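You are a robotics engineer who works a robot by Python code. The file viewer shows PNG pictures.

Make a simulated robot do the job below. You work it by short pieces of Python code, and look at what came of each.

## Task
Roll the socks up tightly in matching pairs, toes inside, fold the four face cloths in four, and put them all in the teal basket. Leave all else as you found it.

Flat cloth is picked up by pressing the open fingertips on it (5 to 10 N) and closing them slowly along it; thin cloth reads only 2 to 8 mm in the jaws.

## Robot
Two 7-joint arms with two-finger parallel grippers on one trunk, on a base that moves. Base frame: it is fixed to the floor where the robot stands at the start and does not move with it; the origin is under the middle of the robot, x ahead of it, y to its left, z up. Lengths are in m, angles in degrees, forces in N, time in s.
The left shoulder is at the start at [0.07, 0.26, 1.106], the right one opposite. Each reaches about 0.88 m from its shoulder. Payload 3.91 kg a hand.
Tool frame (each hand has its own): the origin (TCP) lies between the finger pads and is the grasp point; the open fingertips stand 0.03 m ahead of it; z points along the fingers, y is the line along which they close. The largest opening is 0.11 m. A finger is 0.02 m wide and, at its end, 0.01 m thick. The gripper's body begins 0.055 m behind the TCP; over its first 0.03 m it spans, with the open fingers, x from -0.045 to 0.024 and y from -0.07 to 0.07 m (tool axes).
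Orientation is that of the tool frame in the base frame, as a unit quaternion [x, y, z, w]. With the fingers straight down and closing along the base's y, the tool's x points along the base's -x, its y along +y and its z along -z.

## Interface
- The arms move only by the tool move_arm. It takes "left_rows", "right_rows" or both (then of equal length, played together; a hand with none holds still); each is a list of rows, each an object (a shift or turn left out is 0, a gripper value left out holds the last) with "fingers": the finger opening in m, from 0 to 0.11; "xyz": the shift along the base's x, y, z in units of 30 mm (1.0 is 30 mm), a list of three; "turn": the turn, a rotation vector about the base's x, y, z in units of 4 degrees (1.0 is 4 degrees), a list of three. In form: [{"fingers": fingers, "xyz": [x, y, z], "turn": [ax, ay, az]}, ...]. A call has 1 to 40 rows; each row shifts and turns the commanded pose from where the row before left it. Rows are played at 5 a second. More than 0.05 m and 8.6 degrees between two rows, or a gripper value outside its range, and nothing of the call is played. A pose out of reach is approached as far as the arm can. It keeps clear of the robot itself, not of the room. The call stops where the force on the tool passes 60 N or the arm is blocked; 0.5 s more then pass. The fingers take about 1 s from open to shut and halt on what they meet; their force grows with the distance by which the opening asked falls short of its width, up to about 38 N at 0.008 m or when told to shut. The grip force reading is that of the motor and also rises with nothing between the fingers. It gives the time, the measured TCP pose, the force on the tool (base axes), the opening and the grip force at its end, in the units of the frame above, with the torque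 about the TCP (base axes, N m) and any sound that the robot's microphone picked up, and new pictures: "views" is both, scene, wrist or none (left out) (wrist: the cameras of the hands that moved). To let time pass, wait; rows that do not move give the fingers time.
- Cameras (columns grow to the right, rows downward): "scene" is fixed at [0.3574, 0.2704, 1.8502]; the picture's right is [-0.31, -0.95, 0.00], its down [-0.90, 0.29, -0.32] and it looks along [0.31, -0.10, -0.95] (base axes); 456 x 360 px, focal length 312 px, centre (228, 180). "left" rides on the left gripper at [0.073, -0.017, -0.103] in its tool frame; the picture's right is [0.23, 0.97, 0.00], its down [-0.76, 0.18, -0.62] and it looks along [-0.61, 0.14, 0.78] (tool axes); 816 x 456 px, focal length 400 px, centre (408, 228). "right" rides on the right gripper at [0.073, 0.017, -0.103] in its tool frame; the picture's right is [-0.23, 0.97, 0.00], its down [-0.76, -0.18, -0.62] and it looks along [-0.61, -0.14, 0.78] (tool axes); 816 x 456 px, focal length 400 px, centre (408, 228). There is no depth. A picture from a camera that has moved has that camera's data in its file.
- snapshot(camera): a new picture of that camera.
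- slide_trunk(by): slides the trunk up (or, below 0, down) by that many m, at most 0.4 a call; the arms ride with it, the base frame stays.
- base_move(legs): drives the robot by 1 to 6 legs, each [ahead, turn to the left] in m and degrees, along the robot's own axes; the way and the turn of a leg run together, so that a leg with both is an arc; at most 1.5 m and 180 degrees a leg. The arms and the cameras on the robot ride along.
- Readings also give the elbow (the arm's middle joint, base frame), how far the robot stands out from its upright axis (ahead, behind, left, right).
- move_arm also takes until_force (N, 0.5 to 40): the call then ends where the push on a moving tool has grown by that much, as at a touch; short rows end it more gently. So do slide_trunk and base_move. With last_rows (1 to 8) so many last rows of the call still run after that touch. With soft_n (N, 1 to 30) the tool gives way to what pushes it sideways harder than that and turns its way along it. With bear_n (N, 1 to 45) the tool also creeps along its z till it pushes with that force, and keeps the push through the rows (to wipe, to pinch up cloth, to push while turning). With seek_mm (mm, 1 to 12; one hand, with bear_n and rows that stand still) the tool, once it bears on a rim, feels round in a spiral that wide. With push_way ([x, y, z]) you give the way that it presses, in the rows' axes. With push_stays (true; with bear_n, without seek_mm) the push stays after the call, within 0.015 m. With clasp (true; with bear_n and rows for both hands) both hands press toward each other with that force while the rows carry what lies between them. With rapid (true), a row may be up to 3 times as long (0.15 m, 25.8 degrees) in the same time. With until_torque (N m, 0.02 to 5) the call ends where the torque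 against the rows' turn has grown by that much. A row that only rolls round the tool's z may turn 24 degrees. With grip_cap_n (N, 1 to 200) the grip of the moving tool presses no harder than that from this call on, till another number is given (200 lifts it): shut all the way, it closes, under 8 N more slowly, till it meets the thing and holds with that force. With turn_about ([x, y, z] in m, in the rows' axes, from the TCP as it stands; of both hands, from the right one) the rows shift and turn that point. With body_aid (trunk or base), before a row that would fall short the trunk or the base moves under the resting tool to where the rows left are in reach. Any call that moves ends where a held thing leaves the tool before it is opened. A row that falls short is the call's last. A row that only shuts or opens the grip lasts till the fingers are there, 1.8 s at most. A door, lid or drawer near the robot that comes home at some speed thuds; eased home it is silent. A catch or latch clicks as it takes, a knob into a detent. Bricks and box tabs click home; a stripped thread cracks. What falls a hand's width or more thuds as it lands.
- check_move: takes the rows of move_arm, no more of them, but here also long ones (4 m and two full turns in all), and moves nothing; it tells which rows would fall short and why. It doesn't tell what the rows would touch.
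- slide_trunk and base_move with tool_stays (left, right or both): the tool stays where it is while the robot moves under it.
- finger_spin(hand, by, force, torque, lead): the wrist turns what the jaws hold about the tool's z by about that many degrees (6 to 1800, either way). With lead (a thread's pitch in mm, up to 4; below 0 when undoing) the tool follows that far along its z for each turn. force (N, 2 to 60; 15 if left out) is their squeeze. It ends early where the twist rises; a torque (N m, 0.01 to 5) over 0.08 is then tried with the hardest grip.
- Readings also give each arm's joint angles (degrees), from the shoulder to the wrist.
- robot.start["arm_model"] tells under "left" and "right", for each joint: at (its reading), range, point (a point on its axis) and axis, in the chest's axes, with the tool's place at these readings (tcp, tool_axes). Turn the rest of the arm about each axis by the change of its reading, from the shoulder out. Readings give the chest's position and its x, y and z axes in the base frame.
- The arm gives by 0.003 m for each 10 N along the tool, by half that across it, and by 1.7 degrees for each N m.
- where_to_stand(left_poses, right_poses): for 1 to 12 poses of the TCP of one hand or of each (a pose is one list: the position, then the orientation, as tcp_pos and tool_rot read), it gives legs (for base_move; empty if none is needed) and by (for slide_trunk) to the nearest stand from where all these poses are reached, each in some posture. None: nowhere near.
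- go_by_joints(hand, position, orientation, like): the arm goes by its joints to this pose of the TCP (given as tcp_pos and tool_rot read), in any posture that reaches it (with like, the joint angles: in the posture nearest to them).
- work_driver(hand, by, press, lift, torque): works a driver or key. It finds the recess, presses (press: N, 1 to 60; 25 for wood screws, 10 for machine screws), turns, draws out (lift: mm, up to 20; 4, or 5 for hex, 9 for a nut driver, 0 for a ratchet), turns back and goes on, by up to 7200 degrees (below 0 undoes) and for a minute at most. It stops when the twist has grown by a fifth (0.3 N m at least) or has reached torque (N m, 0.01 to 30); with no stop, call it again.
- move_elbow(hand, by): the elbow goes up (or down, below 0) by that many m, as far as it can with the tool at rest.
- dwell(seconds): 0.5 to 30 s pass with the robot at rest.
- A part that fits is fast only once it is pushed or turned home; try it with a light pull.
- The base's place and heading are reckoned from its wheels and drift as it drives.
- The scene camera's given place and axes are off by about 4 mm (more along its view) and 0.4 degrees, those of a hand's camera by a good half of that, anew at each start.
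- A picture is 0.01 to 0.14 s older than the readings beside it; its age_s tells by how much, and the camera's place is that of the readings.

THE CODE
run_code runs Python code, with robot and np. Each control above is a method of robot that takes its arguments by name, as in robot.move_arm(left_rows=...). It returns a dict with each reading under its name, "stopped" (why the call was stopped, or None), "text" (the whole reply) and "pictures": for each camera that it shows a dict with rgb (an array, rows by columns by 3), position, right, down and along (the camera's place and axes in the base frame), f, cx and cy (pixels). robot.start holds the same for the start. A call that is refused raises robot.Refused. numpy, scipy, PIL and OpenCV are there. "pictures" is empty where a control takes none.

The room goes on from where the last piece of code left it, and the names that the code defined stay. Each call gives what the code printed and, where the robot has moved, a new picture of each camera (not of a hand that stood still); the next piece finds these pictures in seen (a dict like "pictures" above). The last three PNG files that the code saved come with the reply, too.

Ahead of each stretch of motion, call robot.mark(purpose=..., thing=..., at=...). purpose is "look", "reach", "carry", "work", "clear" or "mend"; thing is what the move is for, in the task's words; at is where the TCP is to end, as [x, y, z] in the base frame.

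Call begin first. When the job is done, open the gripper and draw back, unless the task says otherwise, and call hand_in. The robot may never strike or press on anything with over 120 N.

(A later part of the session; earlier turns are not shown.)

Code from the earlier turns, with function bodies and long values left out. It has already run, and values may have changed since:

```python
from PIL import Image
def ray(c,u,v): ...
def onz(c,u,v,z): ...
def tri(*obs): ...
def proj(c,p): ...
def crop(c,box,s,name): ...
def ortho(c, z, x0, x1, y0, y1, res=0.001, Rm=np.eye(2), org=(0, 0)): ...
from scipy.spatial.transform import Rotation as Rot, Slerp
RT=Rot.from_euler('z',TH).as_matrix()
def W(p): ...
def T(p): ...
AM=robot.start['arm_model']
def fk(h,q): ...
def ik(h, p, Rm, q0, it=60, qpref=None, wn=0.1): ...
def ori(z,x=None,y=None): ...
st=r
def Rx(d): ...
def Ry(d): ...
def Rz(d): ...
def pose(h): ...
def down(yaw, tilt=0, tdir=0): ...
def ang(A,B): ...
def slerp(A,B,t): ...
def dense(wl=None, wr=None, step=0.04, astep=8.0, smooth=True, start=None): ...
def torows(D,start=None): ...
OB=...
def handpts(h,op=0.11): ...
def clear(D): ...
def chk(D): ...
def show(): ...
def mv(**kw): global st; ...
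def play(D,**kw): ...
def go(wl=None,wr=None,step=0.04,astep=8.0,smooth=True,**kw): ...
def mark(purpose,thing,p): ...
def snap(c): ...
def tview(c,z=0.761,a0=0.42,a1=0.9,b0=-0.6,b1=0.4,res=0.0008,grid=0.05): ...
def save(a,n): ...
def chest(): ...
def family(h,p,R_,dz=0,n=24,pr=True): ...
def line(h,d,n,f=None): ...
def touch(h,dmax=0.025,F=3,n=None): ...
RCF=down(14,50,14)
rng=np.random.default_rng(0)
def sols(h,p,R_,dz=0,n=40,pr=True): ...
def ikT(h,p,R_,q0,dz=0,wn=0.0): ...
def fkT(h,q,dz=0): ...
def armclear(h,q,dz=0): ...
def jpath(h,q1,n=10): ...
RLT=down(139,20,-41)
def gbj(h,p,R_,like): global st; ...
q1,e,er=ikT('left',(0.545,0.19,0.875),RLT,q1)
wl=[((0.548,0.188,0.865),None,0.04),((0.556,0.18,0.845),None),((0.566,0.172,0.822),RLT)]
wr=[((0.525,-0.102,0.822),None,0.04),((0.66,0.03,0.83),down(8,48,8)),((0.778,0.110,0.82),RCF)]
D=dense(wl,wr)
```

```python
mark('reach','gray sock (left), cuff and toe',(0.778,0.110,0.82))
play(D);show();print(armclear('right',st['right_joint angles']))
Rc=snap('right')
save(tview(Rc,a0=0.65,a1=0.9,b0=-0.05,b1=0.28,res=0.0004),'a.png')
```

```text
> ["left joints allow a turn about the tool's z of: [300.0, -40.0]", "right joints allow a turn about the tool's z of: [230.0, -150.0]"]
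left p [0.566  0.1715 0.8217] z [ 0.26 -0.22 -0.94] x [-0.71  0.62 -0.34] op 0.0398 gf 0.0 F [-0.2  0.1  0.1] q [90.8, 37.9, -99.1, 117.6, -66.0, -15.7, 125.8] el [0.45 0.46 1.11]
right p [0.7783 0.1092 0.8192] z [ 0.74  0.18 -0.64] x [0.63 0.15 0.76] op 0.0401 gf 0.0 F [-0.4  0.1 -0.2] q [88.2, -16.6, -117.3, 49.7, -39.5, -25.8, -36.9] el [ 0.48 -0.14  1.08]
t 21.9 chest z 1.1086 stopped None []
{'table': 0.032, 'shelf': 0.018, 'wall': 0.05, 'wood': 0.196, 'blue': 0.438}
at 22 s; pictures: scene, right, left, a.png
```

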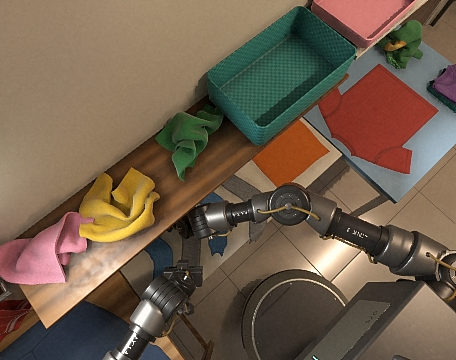

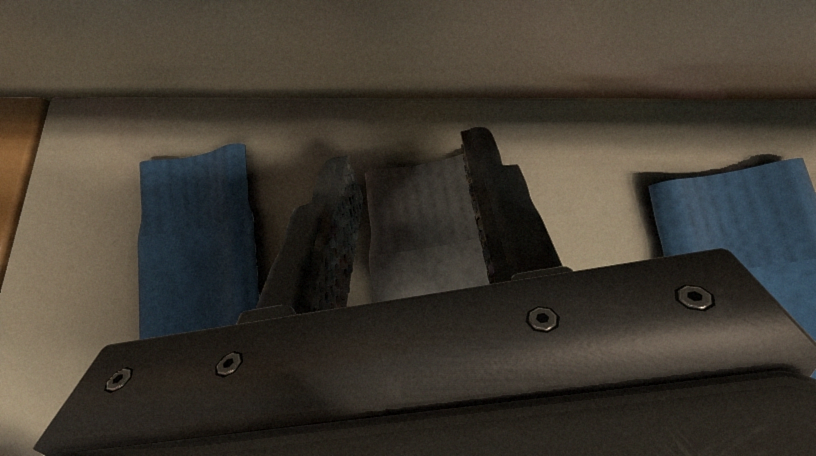

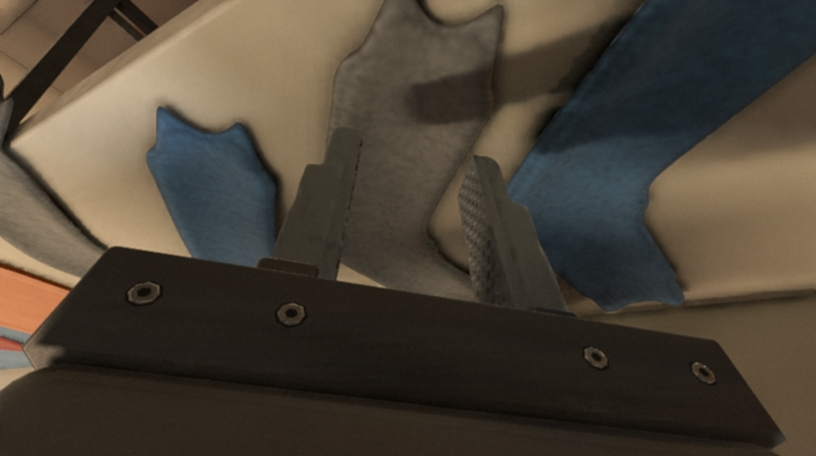

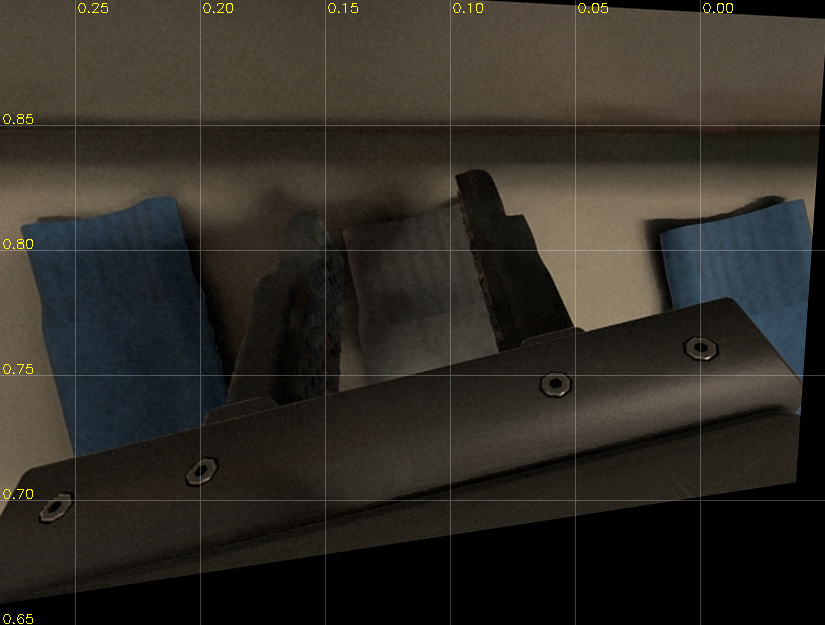

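```python
mark('reach','gray sock (left), cuff and toe',(0.767,0.105,0.789))
go([((0.567,0.171,0.7965),RLT)],[((0.767,0.105,0.792),RCF)],step=0.012)
def pinch(hs,op,F=6,n=6,pre=4,**kw):
    rows=[{'fingers':op} for _ in range(pre)]+[{'fingers':float(op*(1-(i+1)/n))} for i in range(n)]+[{'fingers':0.0}]
    return mv(**{h+'_rows':rows for h in hs},bear_n=F,push_way=[0,0,-1],**kw)
pinch(('left','right'),0.04);show()
```

```text
> ["left joints allow a turn about the tool's z of: [300.0, -50.0]", "right joints allow a turn about the tool's z of: [220.0, -160.0]"]
  > ["left joints allow a turn about the tool's z of: [300.0, -50.0]", "right joints allow a turn about the tool's z of: [220.0, -160.0]"]
left p [0.5668 0.1705 0.7938] z [ 0.26 -0.23 -0.94] x [-0.71  0.62 -0.34] op 0.0027 gf 37.0 F [-1.6 -0.1  6.4] q [87.3, 37.6, -99.6, 115.5, -63.8, -18.2, 122.7] el [0.45 0.46 1.09]
right p [0.7669 0.1061 0.7888] z [ 0.75  0.19 -0.64] x [0.62 0.16 0.77] op 0.0031 gf 37.8 F [ 0.3 -0.1  4.6] q [85.1, -15.3, -117.5, 52.0, -36.9, -30.0, -38.2] el [ 0.48 -0.15  1.06]
t 26.3 chest z 1.1064 stopped None []
at 26 s; pictures: scene, right, left
```

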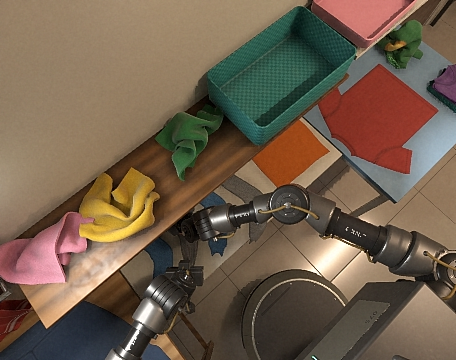

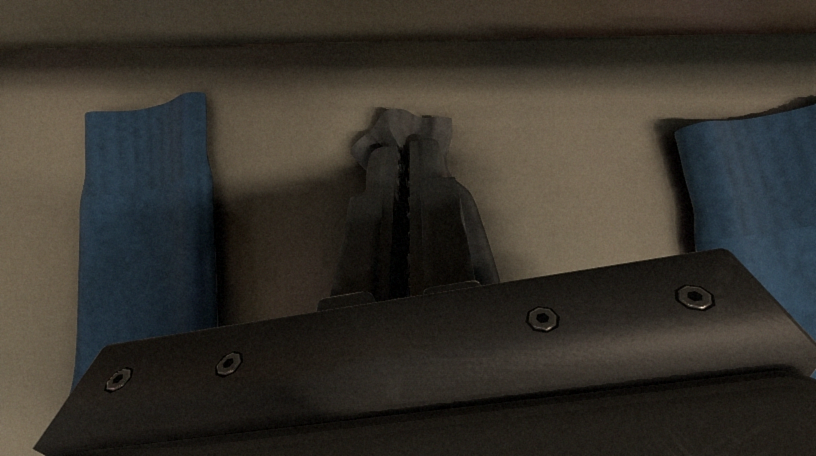

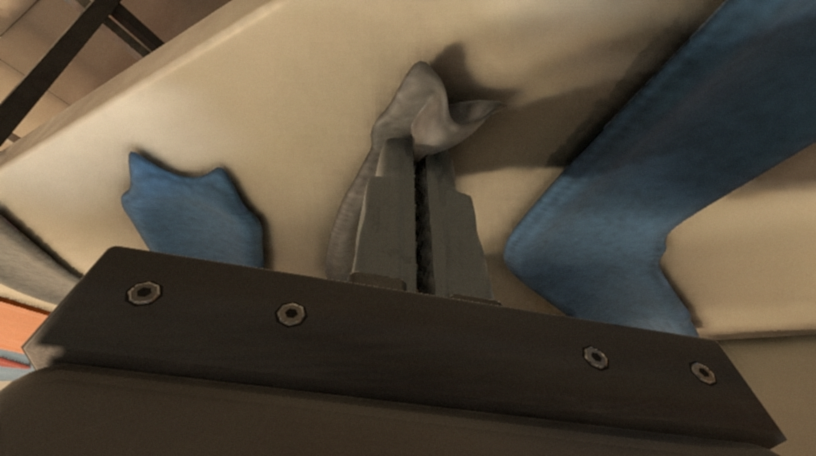

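```python
pl0,_=pose('left');pr0,_=pose('right')
dd=np.array([-0.0705,-0.245,0])
mark('carry','gray sock onto its mate',pr0+dd)
D=dense([(pl0+[-0.015,0,0.035],None),(pl0+[-0.05,-0.01,0.065],None)],[(pr0+[-0.015,0,0.035],None),(pr0+[-0.05,-0.01,0.065],None)],step=0.02)
play(D);show();print(armclear('right',st['right_joint angles']))
crop(snap('scene'),(130,160,290,320),6,'a.png')
```

```text
> ["left joints allow a turn about the tool's z of: [310.0, -30.0]", "right joints allow a turn about the tool's z of: [310.0, -170.0]"]
left p [0.5172 0.1613 0.8558] z [ 0.26 -0.22 -0.94] x [-0.71  0.62 -0.34] op 0.0027 gf 37.1 F [-0.3  0.6  0.2] q [95.1, 37.1, -96.7, 130.3, -72.2, -14.7, 140.3] el [0.45 0.45 1.13]
right p [0.7172 0.0951 0.8502] z [ 0.74  0.19 -0.64] x [0.62 0.16 0.77] op 0.0031 gf 37.8 F [-0.2 -0.1 -0.7] q [92.6, -9.6, -109.5, 73.2, -51.6, -38.4, -26.3] el [ 0.5  -0.18  1.11]
t 27.9 chest z 1.1064 stopped None []
{'table': 0.063, 'shelf': 0.016, 'wall': 0.111, 'wood': 0.22, 'blue': 0.427}
at 28 s; pictures: scene, right, left, a.png
```

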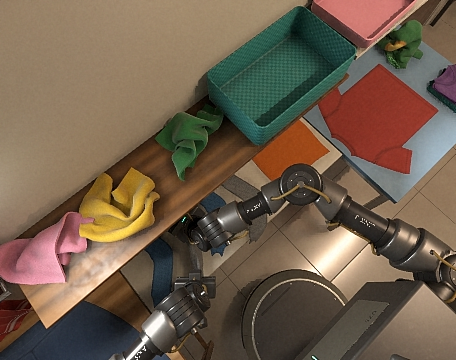

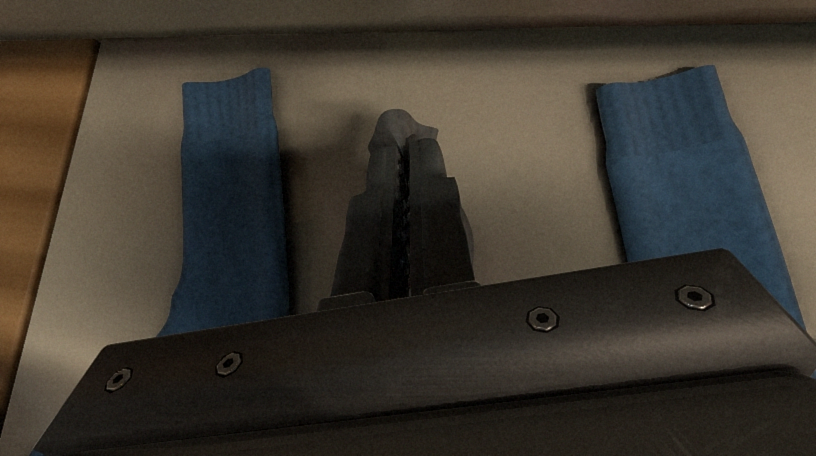

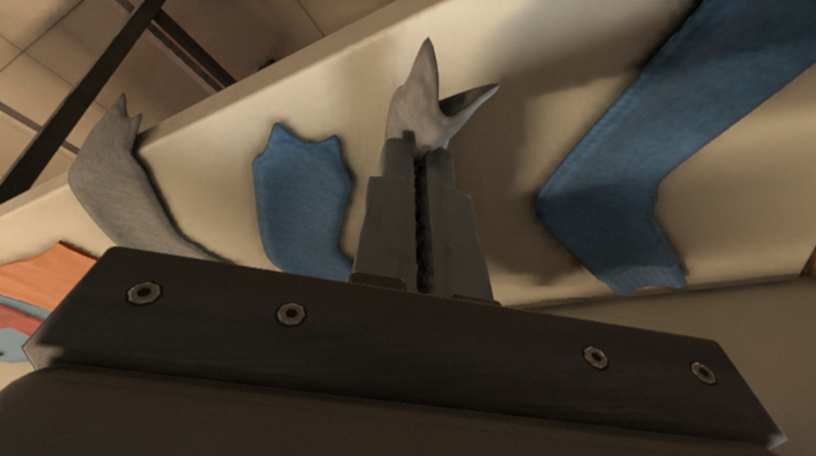

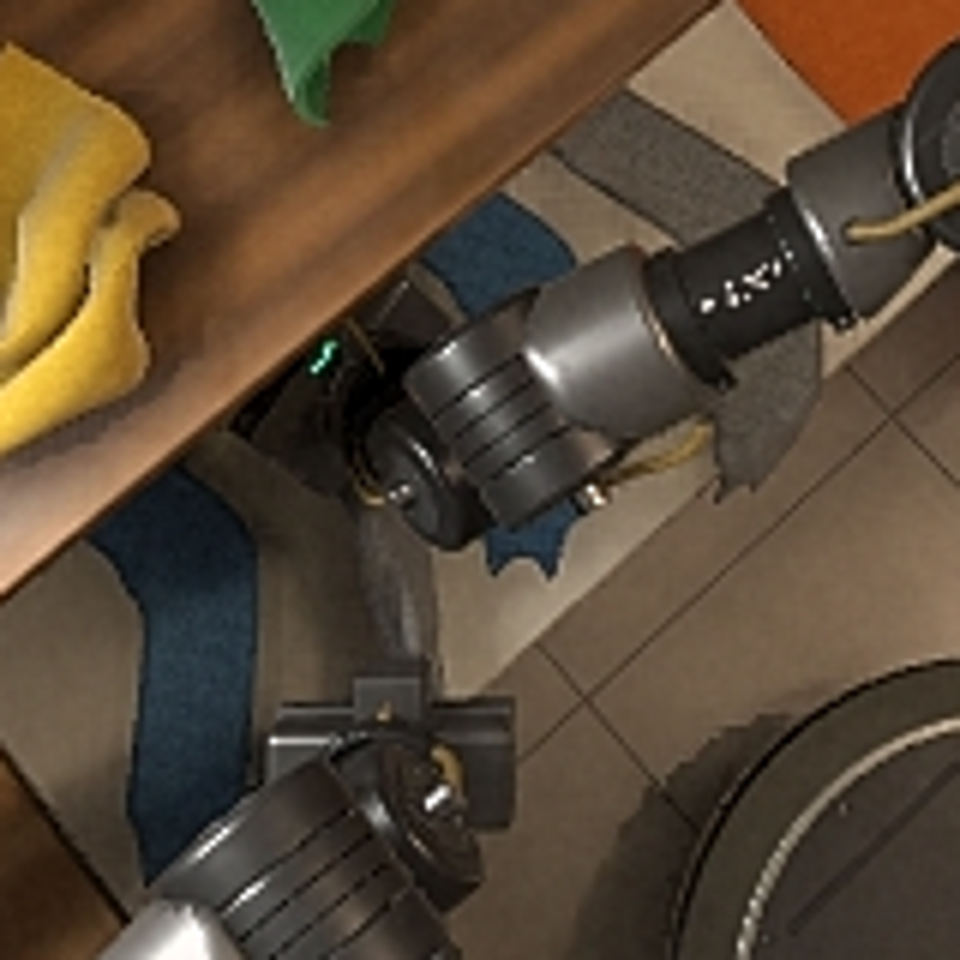

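```python
ws=[np.array(x) for x in ([-0.085,-0.03,0.092],[-0.095,-0.15,0.10],[-0.09,-0.29,0.09],[-0.085,-0.30,0.07])]
D=dense([(pl0+w,None) for w in ws],[(pr0+w,None) for w in ws],step=0.025);chk(D)
ws2=ws+[np.array(x) for x in ([-0.08,-0.285,0.04],[-0.0705,-0.245,0.008])]
D2=dense([(pl0+w,None) for w in ws2],[(pr0+w,None) for w in ws2],step=0.025);chk(D2)
```

```text
rows 14 clear {('right', 'shelf'): (-0.009, 1), 'hands': (0.043, 13)} | every row is in reach
rows 17 clear {('right', 'shelf'): (-0.009, 1), 'hands': (0.043, 16)} | every row is in reach
at 31 s; pictures: scene
```

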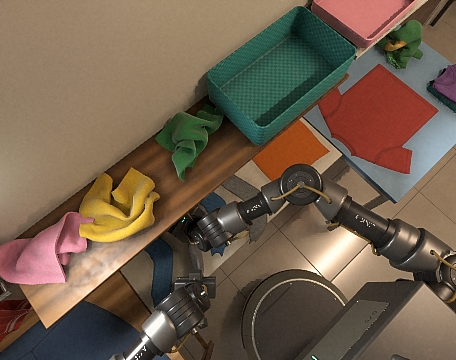

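```python
OB['shelf']=([0.628,-0.55,1.06],[0.87,0.48,1.11]);OB['wall']=([0.85,-2,0],[1.2,2,2.5])
ws=[np.array(x) for x in ([-0.095,-0.03,0.088],[-0.105,-0.15,0.098],[-0.095,-0.29,0.088],[-0.085,-0.30,0.07])]
D=dense([(pl0+w,None) for w in ws],[(pr0+w,None) for w in ws],step=0.025);print(clear(D))
play(D);show();print(armclear('right',st['right_joint angles']))
crop(snap('scene'),(170,130,330,290),6,'a.png')
```

```text
{('right', 'shelf'): (0.012, 4), 'hands': (0.043, 13)}
  > ["left joints allow a turn about the tool's z of: [220.0, -10.0]", "right joints allow a turn about the tool's z of: [230.0, -140.0]"]
left p [ 0.4812 -0.1296  0.8638] z [ 0.26 -0.22 -0.94] x [-0.71  0.62 -0.34] op 0.0027 gf 37.5 F [-0.7 -0.   0.2] q [102.0, -11.7, -101.1, 104.1, -68.8, -11.0, 164.6] el [0.49 0.14 1.18]
right p [ 0.6814 -0.1931  0.859 ] z [ 0.74  0.19 -0.64] x [0.62 0.16 0.77] op 0.0031 gf 37.6 F [-0.3  0.6 -0.4] q [94.5, 36.8, -111.1, 112.7, -39.4, -44.9, -44.2] el [ 0.45 -0.48  1.12]
t 34.7 chest z 1.1073 stopped None []
{'table': 0.072, 'shelf': 0.028, 'wall': 0.137, 'wood': 0.498, 'blue': 0.276}
at 35 s; pictures: scene, right, left, a.png
```

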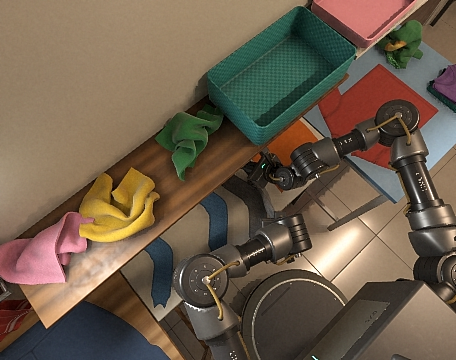

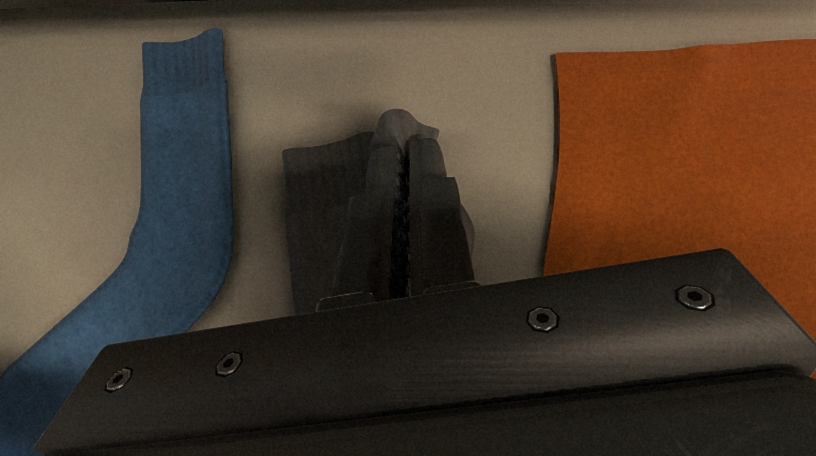

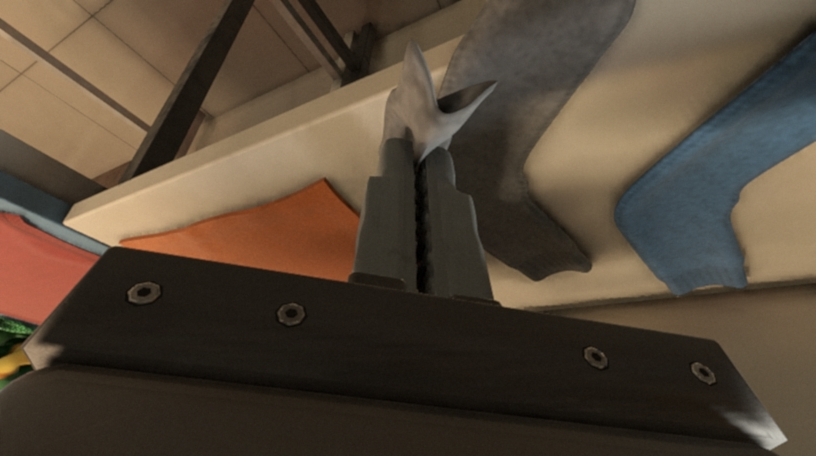

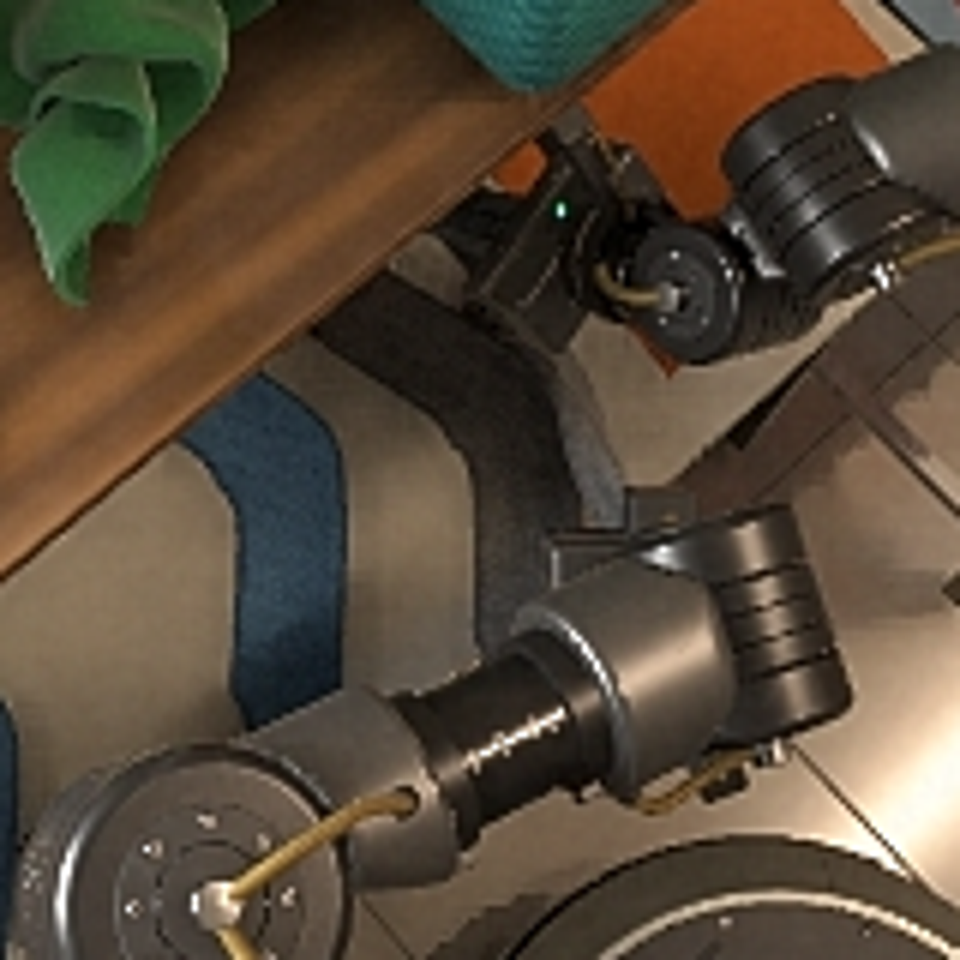

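```python
Rc=snap('right');print(T(onz(Rc,283,150,0.762)))
ws=[np.array(x) for x in ([-0.078,-0.292,0.045],[-0.073,-0.272,0.022],[-0.0705,-0.245,0.006])]
go([(pl0+w,None) for w in ws],[(pr0+w,None) for w in ws],step=0.015)
mark('clear','gray socks',pr0+ws[-1]+[0,0,0.03])
mv(left_rows=[{'fingers':0.02},{'fingers':0.045},{'fingers':0.05}],right_rows=[{'fingers':0.02},{'fingers':0.045},{'fingers':0.05}])
go([(pl0+ws[-1]+[-0.005,0.01,0.04],None)],[(pr0+ws[-1]+[-0.015,0,0.04],None)],step=0.02)
show()
crop(snap('scene'),(170,130,330,290),6,'a.png')
```

```text
[ 0.7368 -0.0924  0.762 ]
  > ["left joints allow a turn about the tool's z of: [290.0, -10.0]", "right joints allow a turn about the tool's z of: [360.0, -140.0]"]
  > ["left joints allow a turn about the tool's z of: [290.0, -10.0]", "right joints allow a turn about the tool's z of: [360.0, -140.0]"]
  > ["left joints allow a turn about the tool's z of: [340.0, -10.0]", "right joints allow a turn about the tool's z of: [360.0, -150.0]"]
left p [ 0.4914 -0.064   0.8395] z [ 0.26 -0.22 -0.94] x [-0.71  0.62 -0.34] op 0.0496 gf 0.1 F [-0.2  0.1  0.1] q [99.8, -2.4, -104.5, 113.0, -66.9, -15.8, 162.9] el [0.5  0.2  1.16]
right p [ 0.6812 -0.1386  0.836 ] z [ 0.74  0.19 -0.64] x [0.62 0.16 0.77] op 0.0503 gf 0.1 F [-0.6 -0.1 -0.4] q [90.5, 28.3, -109.0, 108.9, -43.0, -49.2, -39.2] el [ 0.48 -0.43  1.1 ]
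t 46.6 chest z 1.1067 stopped None []
at 47 s; pictures: scene, right, left, a.png
```

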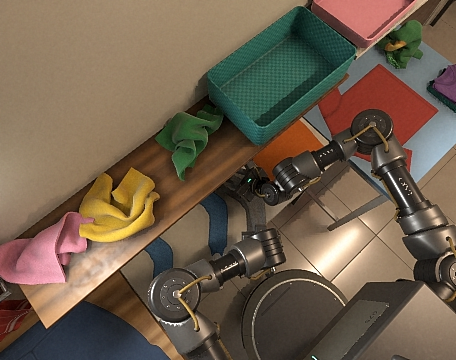

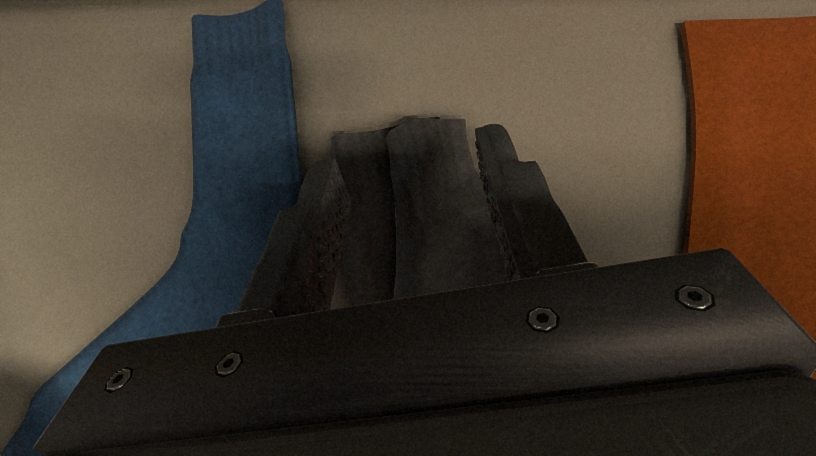

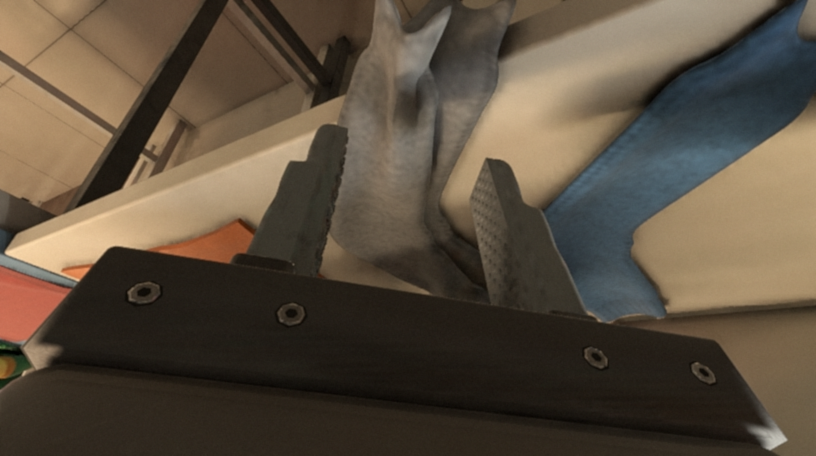

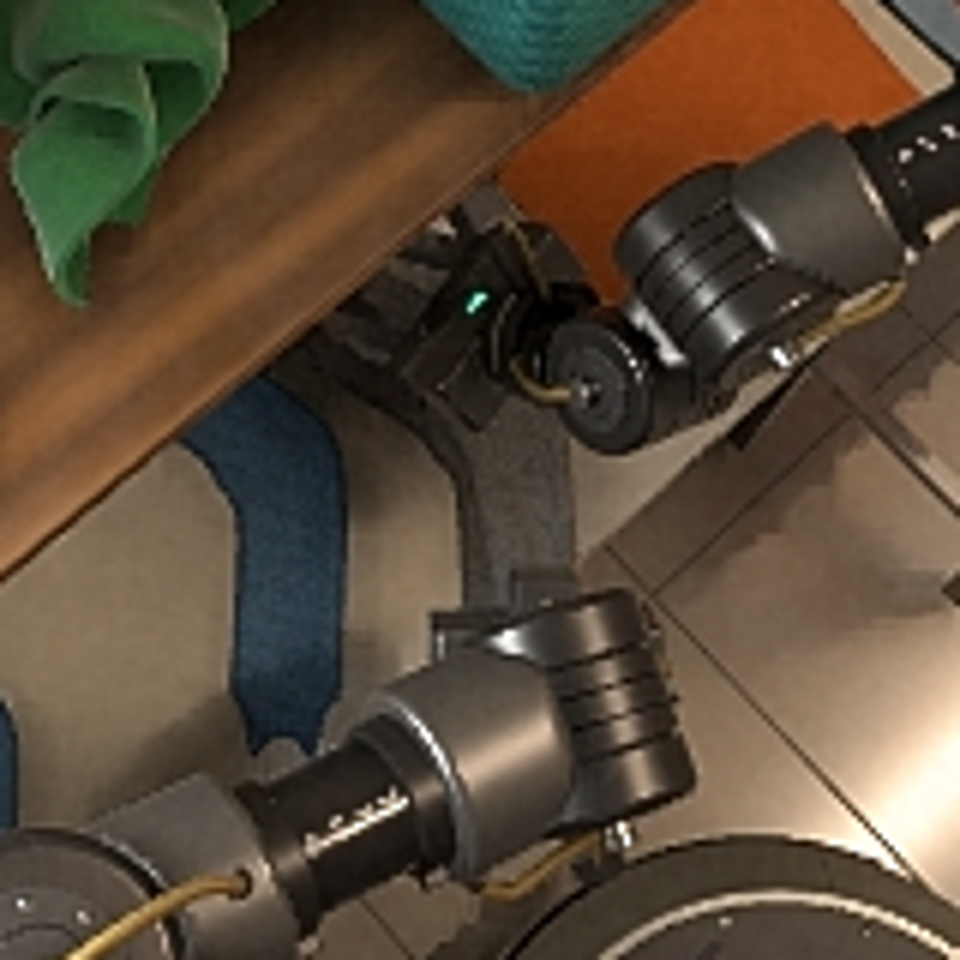

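```python
def bcrop(c,box,s,name,g=0.6):
    a=(255*(c['rgb']/255.)**g).astype(np.uint8);im=Image.fromarray(a).crop(box);im=im.resize((int(im.width*s),int(im.height*s)),Image.BICUBIC);im.save(name)
def avg(cam,n=4):
    cs=[snap(cam) for _ in range(n)];c=dict(cs[0]);c['rgb']=np.mean([x['rgb'] for x in cs],0).astype(np.uint8);return c
Rc,Lc=avg('right'),avg('left')
bcrop(Rc,(260,80,560,320),4,'a.png',0.5);bcrop(Lc,(280,0,580,320),3.5,'b.png',0.7)
print(robot.snapshot(camera='scene')['text'])
```

```text
taken
at 47 s; pictures: a.png, b.png
```

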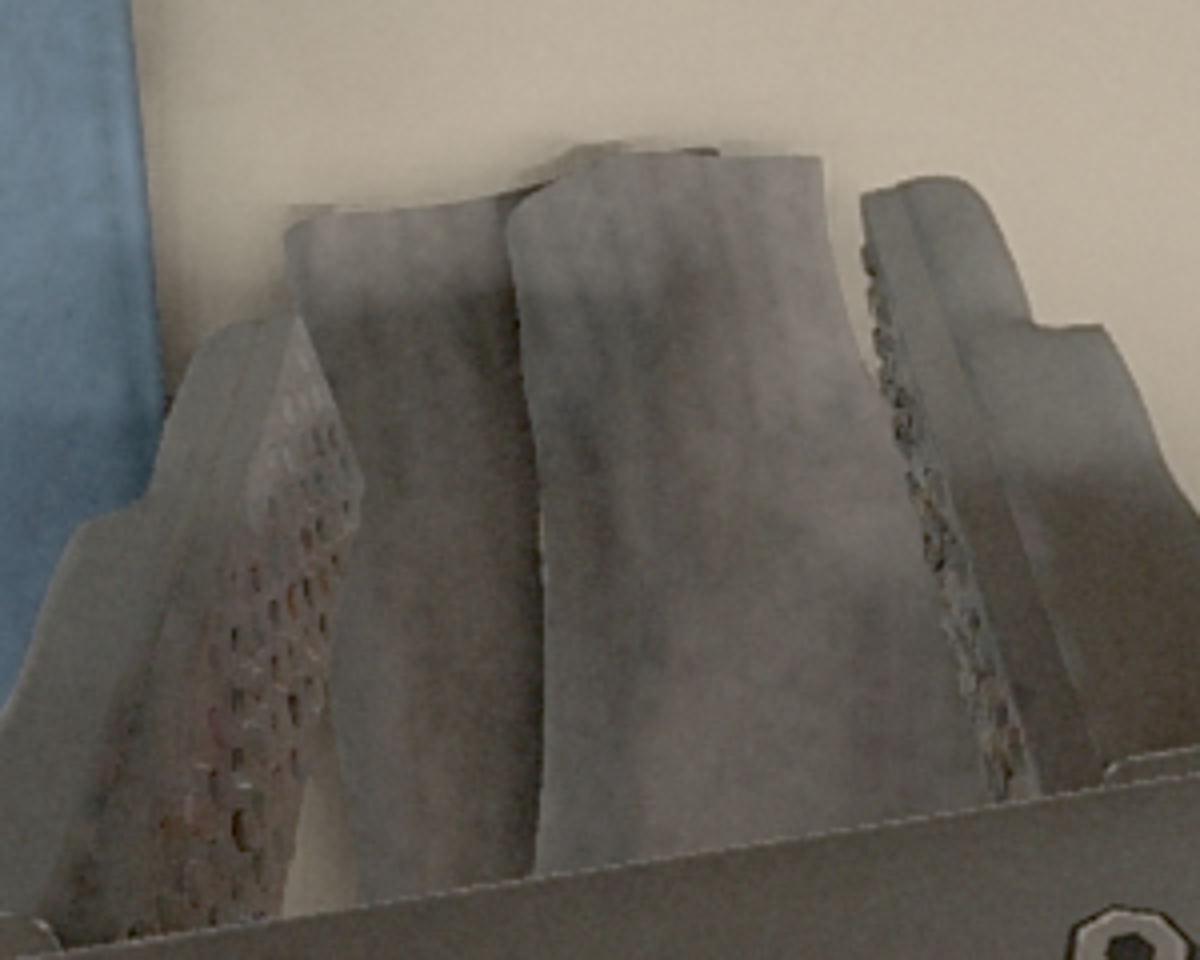

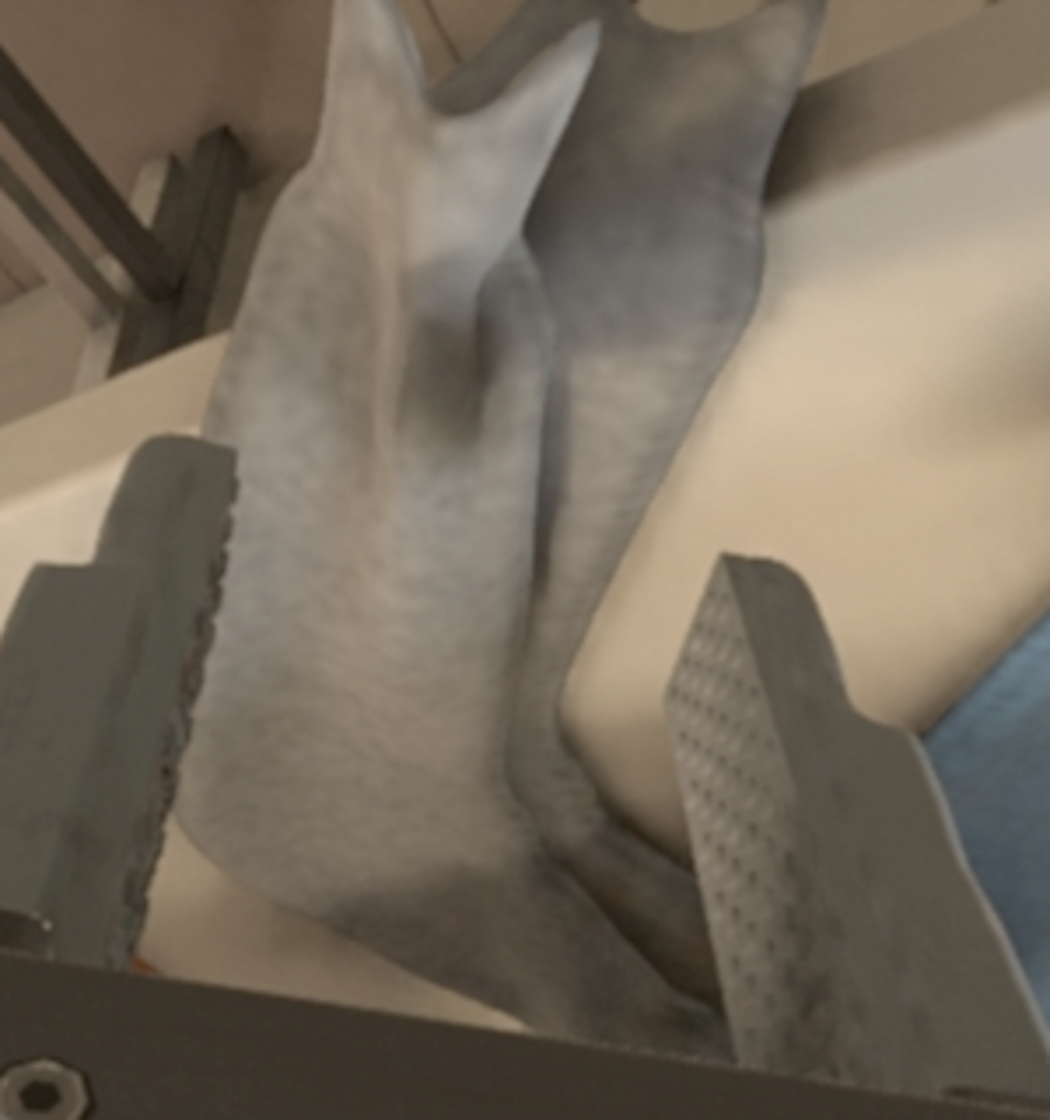

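```python
def hor(head,roll,pitch=0):
    # fingers point to heading 'head', pitched down by 'pitch'; roll=0: camera (tool x) on top; roll about tool z
    z=Rz(head)@Ry(pitch)@np.array([1.,0,0]);return ori(z,x=[0,0,1])@Rz(roll)
print('toe grip, cam to table / away',hor(49,90)[:,0],hor(49,-90)[:,0])
for nm,h,p,R_ in [('grip +90','right',(0.48,-0.065,0.76),hor(49,90,8)),('grip -90','right',(0.48,-0.065,0.76),hor(49,-90,8)),
                  ('station 0','right',(0.43,-0.0,1.0),hor(90,0)),('left cuff 0','left',(0.43,0.03,0.85),hor(-90,0)),('left top 0','left',(0.43,0.03,1.08),hor(-90,0))]:
    print(nm);sols(h,p,R_,n=50)
```

```text
toe grip, cam to table / away [ 0.7547 -0.6561  0.    ] [-0.7547  0.6561  0.    ]
grip +90
   [-11.  -9.  10. 119. -64. -22. -78.] elbow [ 0.09 -0.22  0.73] margin 14
   [-11.  10. -12. 120. -38. -18. -74.] elbow [ 0.09 -0.33  0.73] margin 24
   [ -7.  19. -25. 121. -23. -17. -71.] elbow [ 0.11 -0.39  0.74] margin 23
   [ -8. -20.  25. 118. -81. -25. -81.] elbow [ 0.11 -0.15  0.75] margin 3
   [ -1.  29. -40. 121.  -8. -16. -68.] elbow [ 0.15 -0.44  0.76] margin 23
   [  5.  34. -51. 121.   2. -16. -66.] elbow [ 0.18 -0.46  0.78] margin 23
   [ 13.  38. -64. 121.  13. -17. -63.] elbow [ 0.21 -0.48  0.8 ] margin 23
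   [ 27.  41. -87. 121.  29. -17. -60.] elbow [ 0.27 -0.49  0.83] margin 23
   [  46.   38. -116.  120.   50.  -20.  -56.] elbow [ 0.35 -0.48  0.88] margin 24
   [  52.   35. -126.  119.   59.  -21.  -55.] elbow [ 0.38 -0.47  0.89] margin 21
grip -90
   [-12.   3.  -5. 120. -47. -19. 105.] elbow [ 0.08 -0.29  0.73] margin 24
   [-11.  -9.  10. 119. -65. -22. 102.] elbow [ 0.09 -0.22  0.73] margin 14
   [ -8. -20.  24. 118. -80. -25.  99.] elbow [ 0.11 -0.16  0.75] margin 3
   [ -3.  26. -35. 121. -12. -17. 111.] elbow [ 0.14 -0.42  0.76] margin 23
   [ 12.  37. -62. 121.  11. -16. 116.] elbow [ 0.21 -0.48  0.8 ] margin 23
   [ 21.  40. -78. 121.  23. -17. 119.] elbow [ 0.25 -0.49  0.82] margin 23
   [  39.   40. -105.  120.   42.  -19.  122.] elbow [ 0.32 -0.49  0.86] margin 24
   [  50.   36. -123.  120.   56.  -20.  125.] elbow [ 0.37 -0.47  0.89] margin 24
station 0
   [  28.    3.   -5.  135.  -84.   -1. -107.] elbow [ 0.33 -0.29  0.79] margin 0
   [  31.   17.  -21.  135.  -63.   -2. -108.] elbow [ 0.34 -0.37  0.81] margin 9
   [  35.   25.  -32.  135.  -50.   -2. -108.] elbow [ 0.35 -0.42  0.84] margin 9
   [  46.   35.  -52.  135.  -30.   -3. -109.] elbow [ 0.38 -0.47  0.9 ] margin 9
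   [  56.   40.  -68.  135.  -16.   -3. -109.] elbow [ 0.39 -0.49  0.94] margin 9
   [  65.   41.  -82.  135.   -6.   -3. -109.] elbow [ 0.41 -0.5   0.98] margin 9
   [  87.   39. -114.  135.   19.   -3. -110.] elbow [ 0.44 -0.49  1.08] margin 9
   [  95.   35. -129.  135.   31.   -3. -111.] elbow [ 0.45 -0.47  1.12] margin 9
   [ 104.   26. -146.  135.   48.   -2. -111.] elbow [ 0.47 -0.42  1.17] margin 1
left cuff 0
   [   9.   14.   -6.  119.  -78.   10. -142.] elbow [0.22 0.34 0.75] margin 6
   [  12.   24.  -18.  120.  -62.   12. -140.] elbow [0.23 0.39 0.77] margin 22
   [  16.   33.  -31.  120.  -48.   14. -138.] elbow [0.24 0.44 0.8 ] margin 24
   [  26.   42.  -51.  121.  -29.   16. -135.] elbow [0.28 0.48 0.85] margin 23
   [  31.   45.  -62.  121.  -21.   16. -134.] elbow [0.29 0.49 0.87] margin 23
   [  38.   47.  -72.  121.  -13.   17. -132.] elbow [0.31 0.5  0.89] margin 23
   [  49.   48.  -90.  121.   -0.   17. -130.] elbow [0.34 0.51 0.93] margin 23
   [  64.   46. -112.  121.   16.   16. -128.] elbow [0.38 0.5  0.97] margin 23
   [  79.   38. -139.  121.   38.   15. -124.] elbow [0.43 0.46 1.02] margin 8
left top 0
   [ 41.  10.   3. 141. -84.   9. -87.] elbow [0.4  0.32 0.85] margin 0
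   [ 41.  18.  -5. 141. -73.   7. -87.] elbow [0.39 0.36 0.86] margin 3
   [ 54.  42. -41. 140. -34.   4. -91.] elbow [0.38 0.49 0.95] margin 4
   [ 60.  47. -53. 140. -25.   3. -92.] elbow [0.38 0.51 0.99] margin 4
   [ 67.  50. -64. 140. -17.   3. -93.] elbow [0.38 0.52 1.02] margin 4
   [ 77.  52. -79. 139.  -7.   3. -94.] elbow [0.38 0.53 1.06] margin 5
   [  92.   52. -100.  139.    6.    3.  -96.] elbow [0.39 0.53 1.11] margin 5
   [  99.   51. -110.  139.   13.    3.  -97.] elbow [0.39 0.52 1.14] margin 5
   [ 111.   46. -130.  140.   26.    3.  -98.] elbow [0.4  0.5  1.19] margin 4
   [-66. 136.  45. 140.  31.   4. -99.] elbow [0.4  0.49 1.21] margin 0
   [ -56.  147.   25.  140.   50.    5. -101.] elbow [0.41 0.44 1.26] margin 0
at 47 s; pictures: none, as the robot has not moved
```

```python
Sc=avg('scene')
wv=Rz(49)@np.array([1.,0,0]);fv=Rz(-41)@np.array([1.,0,0])
RG=hor(49,-90,5)
pre=np.array([0.478,-0.068,0.762])-0.085*RG[:,2]
qr,e,er=ikT('right',pre,RG,[46,38,-116,120,50,-20,124]);print(pre,qr,e)
jpath('right',qr)
RLW=hor(-90,0)
ql,e,er=ikT('left',(0.43,0.17,0.84),RLW,[45,48,-85,121,0,17,-130]);print(ql,e)
jpath('left',ql)
```

```text
[ 0.4224 -0.1319  0.7694] [  40.5866   48.83   -120.3046  127.5551   55.4006   -7.3744  116.2474] 1.6653345369377348e-16
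0.0 [ 0.68 -0.14  0.84] el [ 0.48 -0.43  1.1 ] wr [ 0.54 -0.17  0.96] {'table': 0.049, 'shelf': 0.051}
0.1 [ 0.65 -0.12  0.79] el [ 0.47 -0.44  1.07] wr [ 0.52 -0.18  0.93] {'table': 0.005}
0.2 [ 0.61 -0.1   0.76] el [ 0.46 -0.45  1.04] wr [ 0.5  -0.18  0.9 ] {'table': -0.01}
0.3 [ 0.57 -0.08  0.74] el [ 0.44 -0.46  1.01] wr [ 0.48 -0.19  0.87] {'table': -0.01}
0.4 [ 0.54 -0.07  0.73] el [ 0.43 -0.47  0.99] wr [ 0.45 -0.2   0.85] {'table': -0.024}
0.5 [ 0.5  -0.07  0.73] el [ 0.41 -0.49  0.97] wr [ 0.43 -0.21  0.83] {'table': -0.01}
0.6 [ 0.48 -0.06  0.73] el [ 0.39 -0.5   0.94] wr [ 0.4  -0.22  0.82] {'table': 0.0}
0.7 [ 0.46 -0.07  0.74] el [ 0.37 -0.51  0.93] wr [ 0.38 -0.23  0.81] {'table': 0.015}
0.8 [ 0.44 -0.08  0.75] el [ 0.34 -0.52  0.91] wr [ 0.35 -0.24  0.8 ] {'table': 0.021}
0.9 [ 0.43 -0.1   0.76] el [ 0.32 -0.53  0.9 ] wr [ 0.32 -0.26  0.79] {'table': 0.046}
1.0 [ 0.42 -0.13  0.77] el [ 0.29 -0.54  0.89] wr [ 0.3  -0.27  0.79] {'table': 0.054, 'blue': 0.059}
[  45.4657   65.7985  -85.6837  116.7562   -2.3044   39.1243 -132.0395] 7.850462293418876e-17
0.0 [ 0.49 -0.06  0.84] el [0.5  0.2  1.16] wr [ 0.44 -0.02  1.02] {'table': 0.044}
0.1 [ 0.47 -0.06  0.82] el [0.51 0.25 1.13] wr [0.46 0.   1.  ] {'table': 0.038, 'shelf': 0.047}
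0.2 [ 0.45 -0.05  0.81] el [0.51 0.29 1.09] wr [0.47 0.03 0.98] {'table': 0.051, 'shelf': 0.047}
0.3 [ 0.44 -0.04  0.81] el [0.5  0.34 1.06] wr [0.48 0.06 0.96] {'shelf': 0.058}
0.4 [ 0.43 -0.03  0.81] el [0.48 0.38 1.03] wr [0.49 0.1  0.94] {'table': 0.046}
0.5 [ 0.43 -0.01  0.82] el [0.45 0.42 1.  ] wr [0.49 0.13 0.92] {'table': 0.034}
0.6 [0.43 0.01 0.82] el [0.42 0.46 0.98] wr [0.49 0.18 0.9 ] {'table': 0.04}
0.7 [0.44 0.04 0.82] el [0.38 0.5  0.97] wr [0.48 0.22 0.88] {'table': 0.028}
0.8 [0.44 0.08 0.83] el [0.34 0.53 0.96] wr [0.47 0.27 0.86] {'table': 0.034}
0.9 [0.44 0.12 0.83] el [0.3  0.56 0.97] wr [0.45 0.31 0.85] {'table': 0.024, 'wood': 0.033}
1.0 [0.43 0.17 0.84] el [0.26 0.58 0.98] wr [0.43 0.36 0.84] {'table': 0.037, 'wood': 0.02}
at 47 s; pictures: none, as the robot has not moved
```

```python
def jway(h,q1,bump=(0,0,0),n=12,peak=0.5):
    q0=np.array(st[h+'_joint angles']);o=[]
    for t in np.linspace(0,1,n+1)[1:]:
        p,R_,_=fkT(h,q0*(1-t)+np.array(q1)*t)
        s=np.sin(np.pi*t**(np.log(0.5)/np.log(peak)))
        o.append((p+np.array(bump)*s,R_,None))
    return o
def setf(w,i,f): w[i]=(w[i][0],w[i][1],f)
ql,e,er=ikT('left',(0.42,0.15,0.87),RLW,[45,48,-85,121,0,17,-130])
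wl=jway('left',ql,(-0.01,0.09,0.06),peak=0.4);wr=jway('right',qr,(-0.07,-0.08,0.13),peak=0.4)
wr[-1]=(pre,RG,None);wl[-1]=(np.array((0.42,0.15,0.87)),RLW,None)
setf(wr,3,0.08)
D=dense(wl,wr);chk(D)
for j in range(0,len(D['left']),3):print(j,D['left'][j][0].round(2),D['right'][j][0].round(2))
```

```text
rows 34 clear {} | right hand would fall short: row 16 (row 16: joint 4 at its end (1 is at the shoulder); short by 0.006 m and 4.0 degrees; another posture of the arm reaches the last pose; with body_aid the robot looks for a place from which the rows are in reach)
0 [ 0.48 -0.05  0.84] [ 0.66 -0.15  0.84]
3 [ 0.46 -0.    0.86] [ 0.6  -0.16  0.86]
6 [0.44 0.02 0.87] [ 0.54 -0.16  0.87]
9 [0.43 0.04 0.87] [ 0.5  -0.16  0.87]
12 [0.42 0.06 0.88] [ 0.47 -0.15  0.86]
15 [0.41 0.07 0.88] [ 0.44 -0.14  0.86]
18 [0.41 0.08 0.88] [ 0.42 -0.13  0.85]
21 [0.42 0.09 0.88] [ 0.41 -0.13  0.83]
24 [0.42 0.11 0.88] [ 0.41 -0.12  0.82]
27 [0.42 0.12 0.88] [ 0.41 -0.12  0.8 ]
30 [0.42 0.13 0.87] [ 0.42 -0.12  0.79]
33 [0.42 0.15 0.87] [ 0.42 -0.13  0.77]
at 47 s; pictures: scene
```

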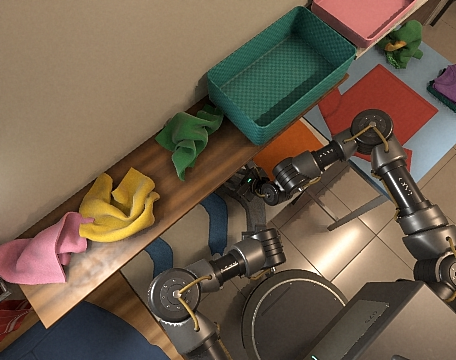

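```python
wr=jway('right',qr,(-0.02,-0.04,0.10),peak=0.35);wr[-1]=(pre,RG,None);setf(wr,3,0.08)
D=dense(wl,wr);chk(D)
for j in range(0,len(D['left']),3):print(j,D['left'][j][0].round(2),D['right'][j][0].round(2),D['right'][j][1][:,2].round(2))
```

```text
rows 34 clear {} | every row is in reach
0 [ 0.48 -0.05  0.84] [ 0.67 -0.14  0.84] [ 0.71  0.22 -0.66]
3 [ 0.46 -0.    0.86] [ 0.62 -0.14  0.86] [ 0.63  0.33 -0.7 ]
6 [0.44 0.02 0.87] [ 0.58 -0.13  0.85] [ 0.55  0.45 -0.71]
9 [0.43 0.04 0.87] [ 0.55 -0.12  0.84] [ 0.48  0.55 -0.68]
12 [0.42 0.06 0.88] [ 0.52 -0.11  0.83] [ 0.43  0.65 -0.63]
15 [0.41 0.07 0.88] [ 0.49 -0.1   0.82] [ 0.4   0.73 -0.56]
18 [0.41 0.08 0.88] [ 0.47 -0.1   0.81] [ 0.4   0.79 -0.47]
21 [0.42 0.09 0.88] [ 0.45 -0.09  0.81] [ 0.42  0.83 -0.38]
24 [0.42 0.11 0.88] [ 0.44 -0.1   0.8 ] [ 0.46  0.84 -0.29]
27 [0.42 0.12 0.88] [ 0.43 -0.1   0.79] [ 0.52  0.83 -0.21]
30 [0.42 0.13 0.87] [ 0.43 -0.12  0.78] [ 0.58  0.8  -0.14]
33 [0.42 0.15 0.87] [ 0.42 -0.13  0.77] [ 0.65  0.75 -0.09]
at 47 s; pictures: scene
```

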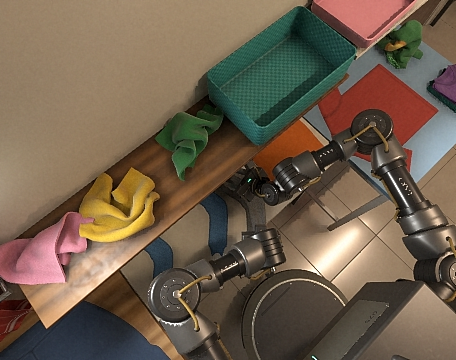

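```python
def fingerclear(o,lo,hi,op0):
    m=[];f=op0
    for p,R_,ff in o:
        f=ff if ff is not None else f
        X=np.array([(x,s*y,z) for x in(-0.01,0.01) for s in(-1,1) for y in(f/2,f/2+0.014) for z in(0.03,0,-0.05)])@R_.T+p
        m.append(np.linalg.norm(np.maximum(0,np.maximum(np.array(lo)-X,X-np.array(hi))),axis=1).min())
    return np.round(m,3)
wr=jway('right',qr,(-0.02,-0.065,0.11),peak=0.45);wr[-1]=(pre,RG,None);setf(wr,9,0.08)
D=dense(wl,wr);chk(D)
print(fingerclear(D['right'],(0.45,-0.11,0.73),(0.8,-0.02,0.785),0.05))
```

```text
rows 34 clear {} | every row is in reach
[0.028 0.032 0.036 0.039 0.042 0.042 0.038 0.034 0.03  0.026 0.021 0.017
 0.017 0.015 0.013 0.014 0.017 0.02  0.024 0.024 0.019 0.013 0.007 0.004
 0.002 0.001 0.    0.    0.    0.001 0.006 0.007 0.008 0.009]
at 47 s; pictures: scene
```

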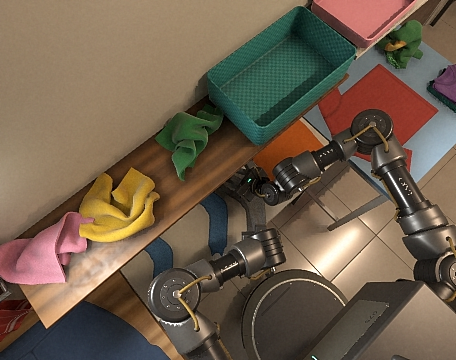

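```python
pre=np.array([0.478,-0.068,0.762])-0.10*RG[:,2]
qr,e,er=ikT('right',pre,RG,qr)
wr=jway('right',qr,(-0.015,-0.065,0.115),peak=0.45);wr[-1]=(pre,RG,None);setf(wr,9,0.08)
D=dense(wl,wr);txt=robot.check_move(**torows(D))['text'];print(txt,clear(D),fingerclear(D['right'],(0.45,-0.11,0.73),(0.8,-0.02,0.785),0.05).min())
if 'every row' in txt:
    mark('reach','gray socks, toes',pre)
    play(D);show()
    Rc,Lc,Sc=avg('right'),avg('left'),avg('scene');crop(Sc,(170,130,330,290),6,'a.png')
```

```text
every row is in reach {} 0.007
  > ["left joints allow a turn about the tool's z of: [40.0, -300.0]", "right joints allow a turn about the tool's z of: [50.0, -280.0]"]
left p [0.4201 0.1495 0.8702] z [-0. -1.  0.] x [-0.01  0.    1.  ] op 0.0496 gf 0.1 F [-0.6 -1.5  0.2] q [57.8, 66.0, -99.8, 123.2, 4.7, 33.2, -128.9] el [0.28 0.58 1.01]
right p [ 0.4127 -0.1431  0.7701] z [ 0.65  0.75 -0.08] x [-0.76  0.65  0.01] op 0.0802 gf 0.0 F [ 0.3 -0.1 -1.1] q [22.3, 54.3, -94.8, 128.6, 39.2, -4.5, 115.1] el [ 0.22 -0.56  0.88]
t 54.0 chest z 1.1071 stopped None []
at 54 s; pictures: scene, right, left, a.png
```

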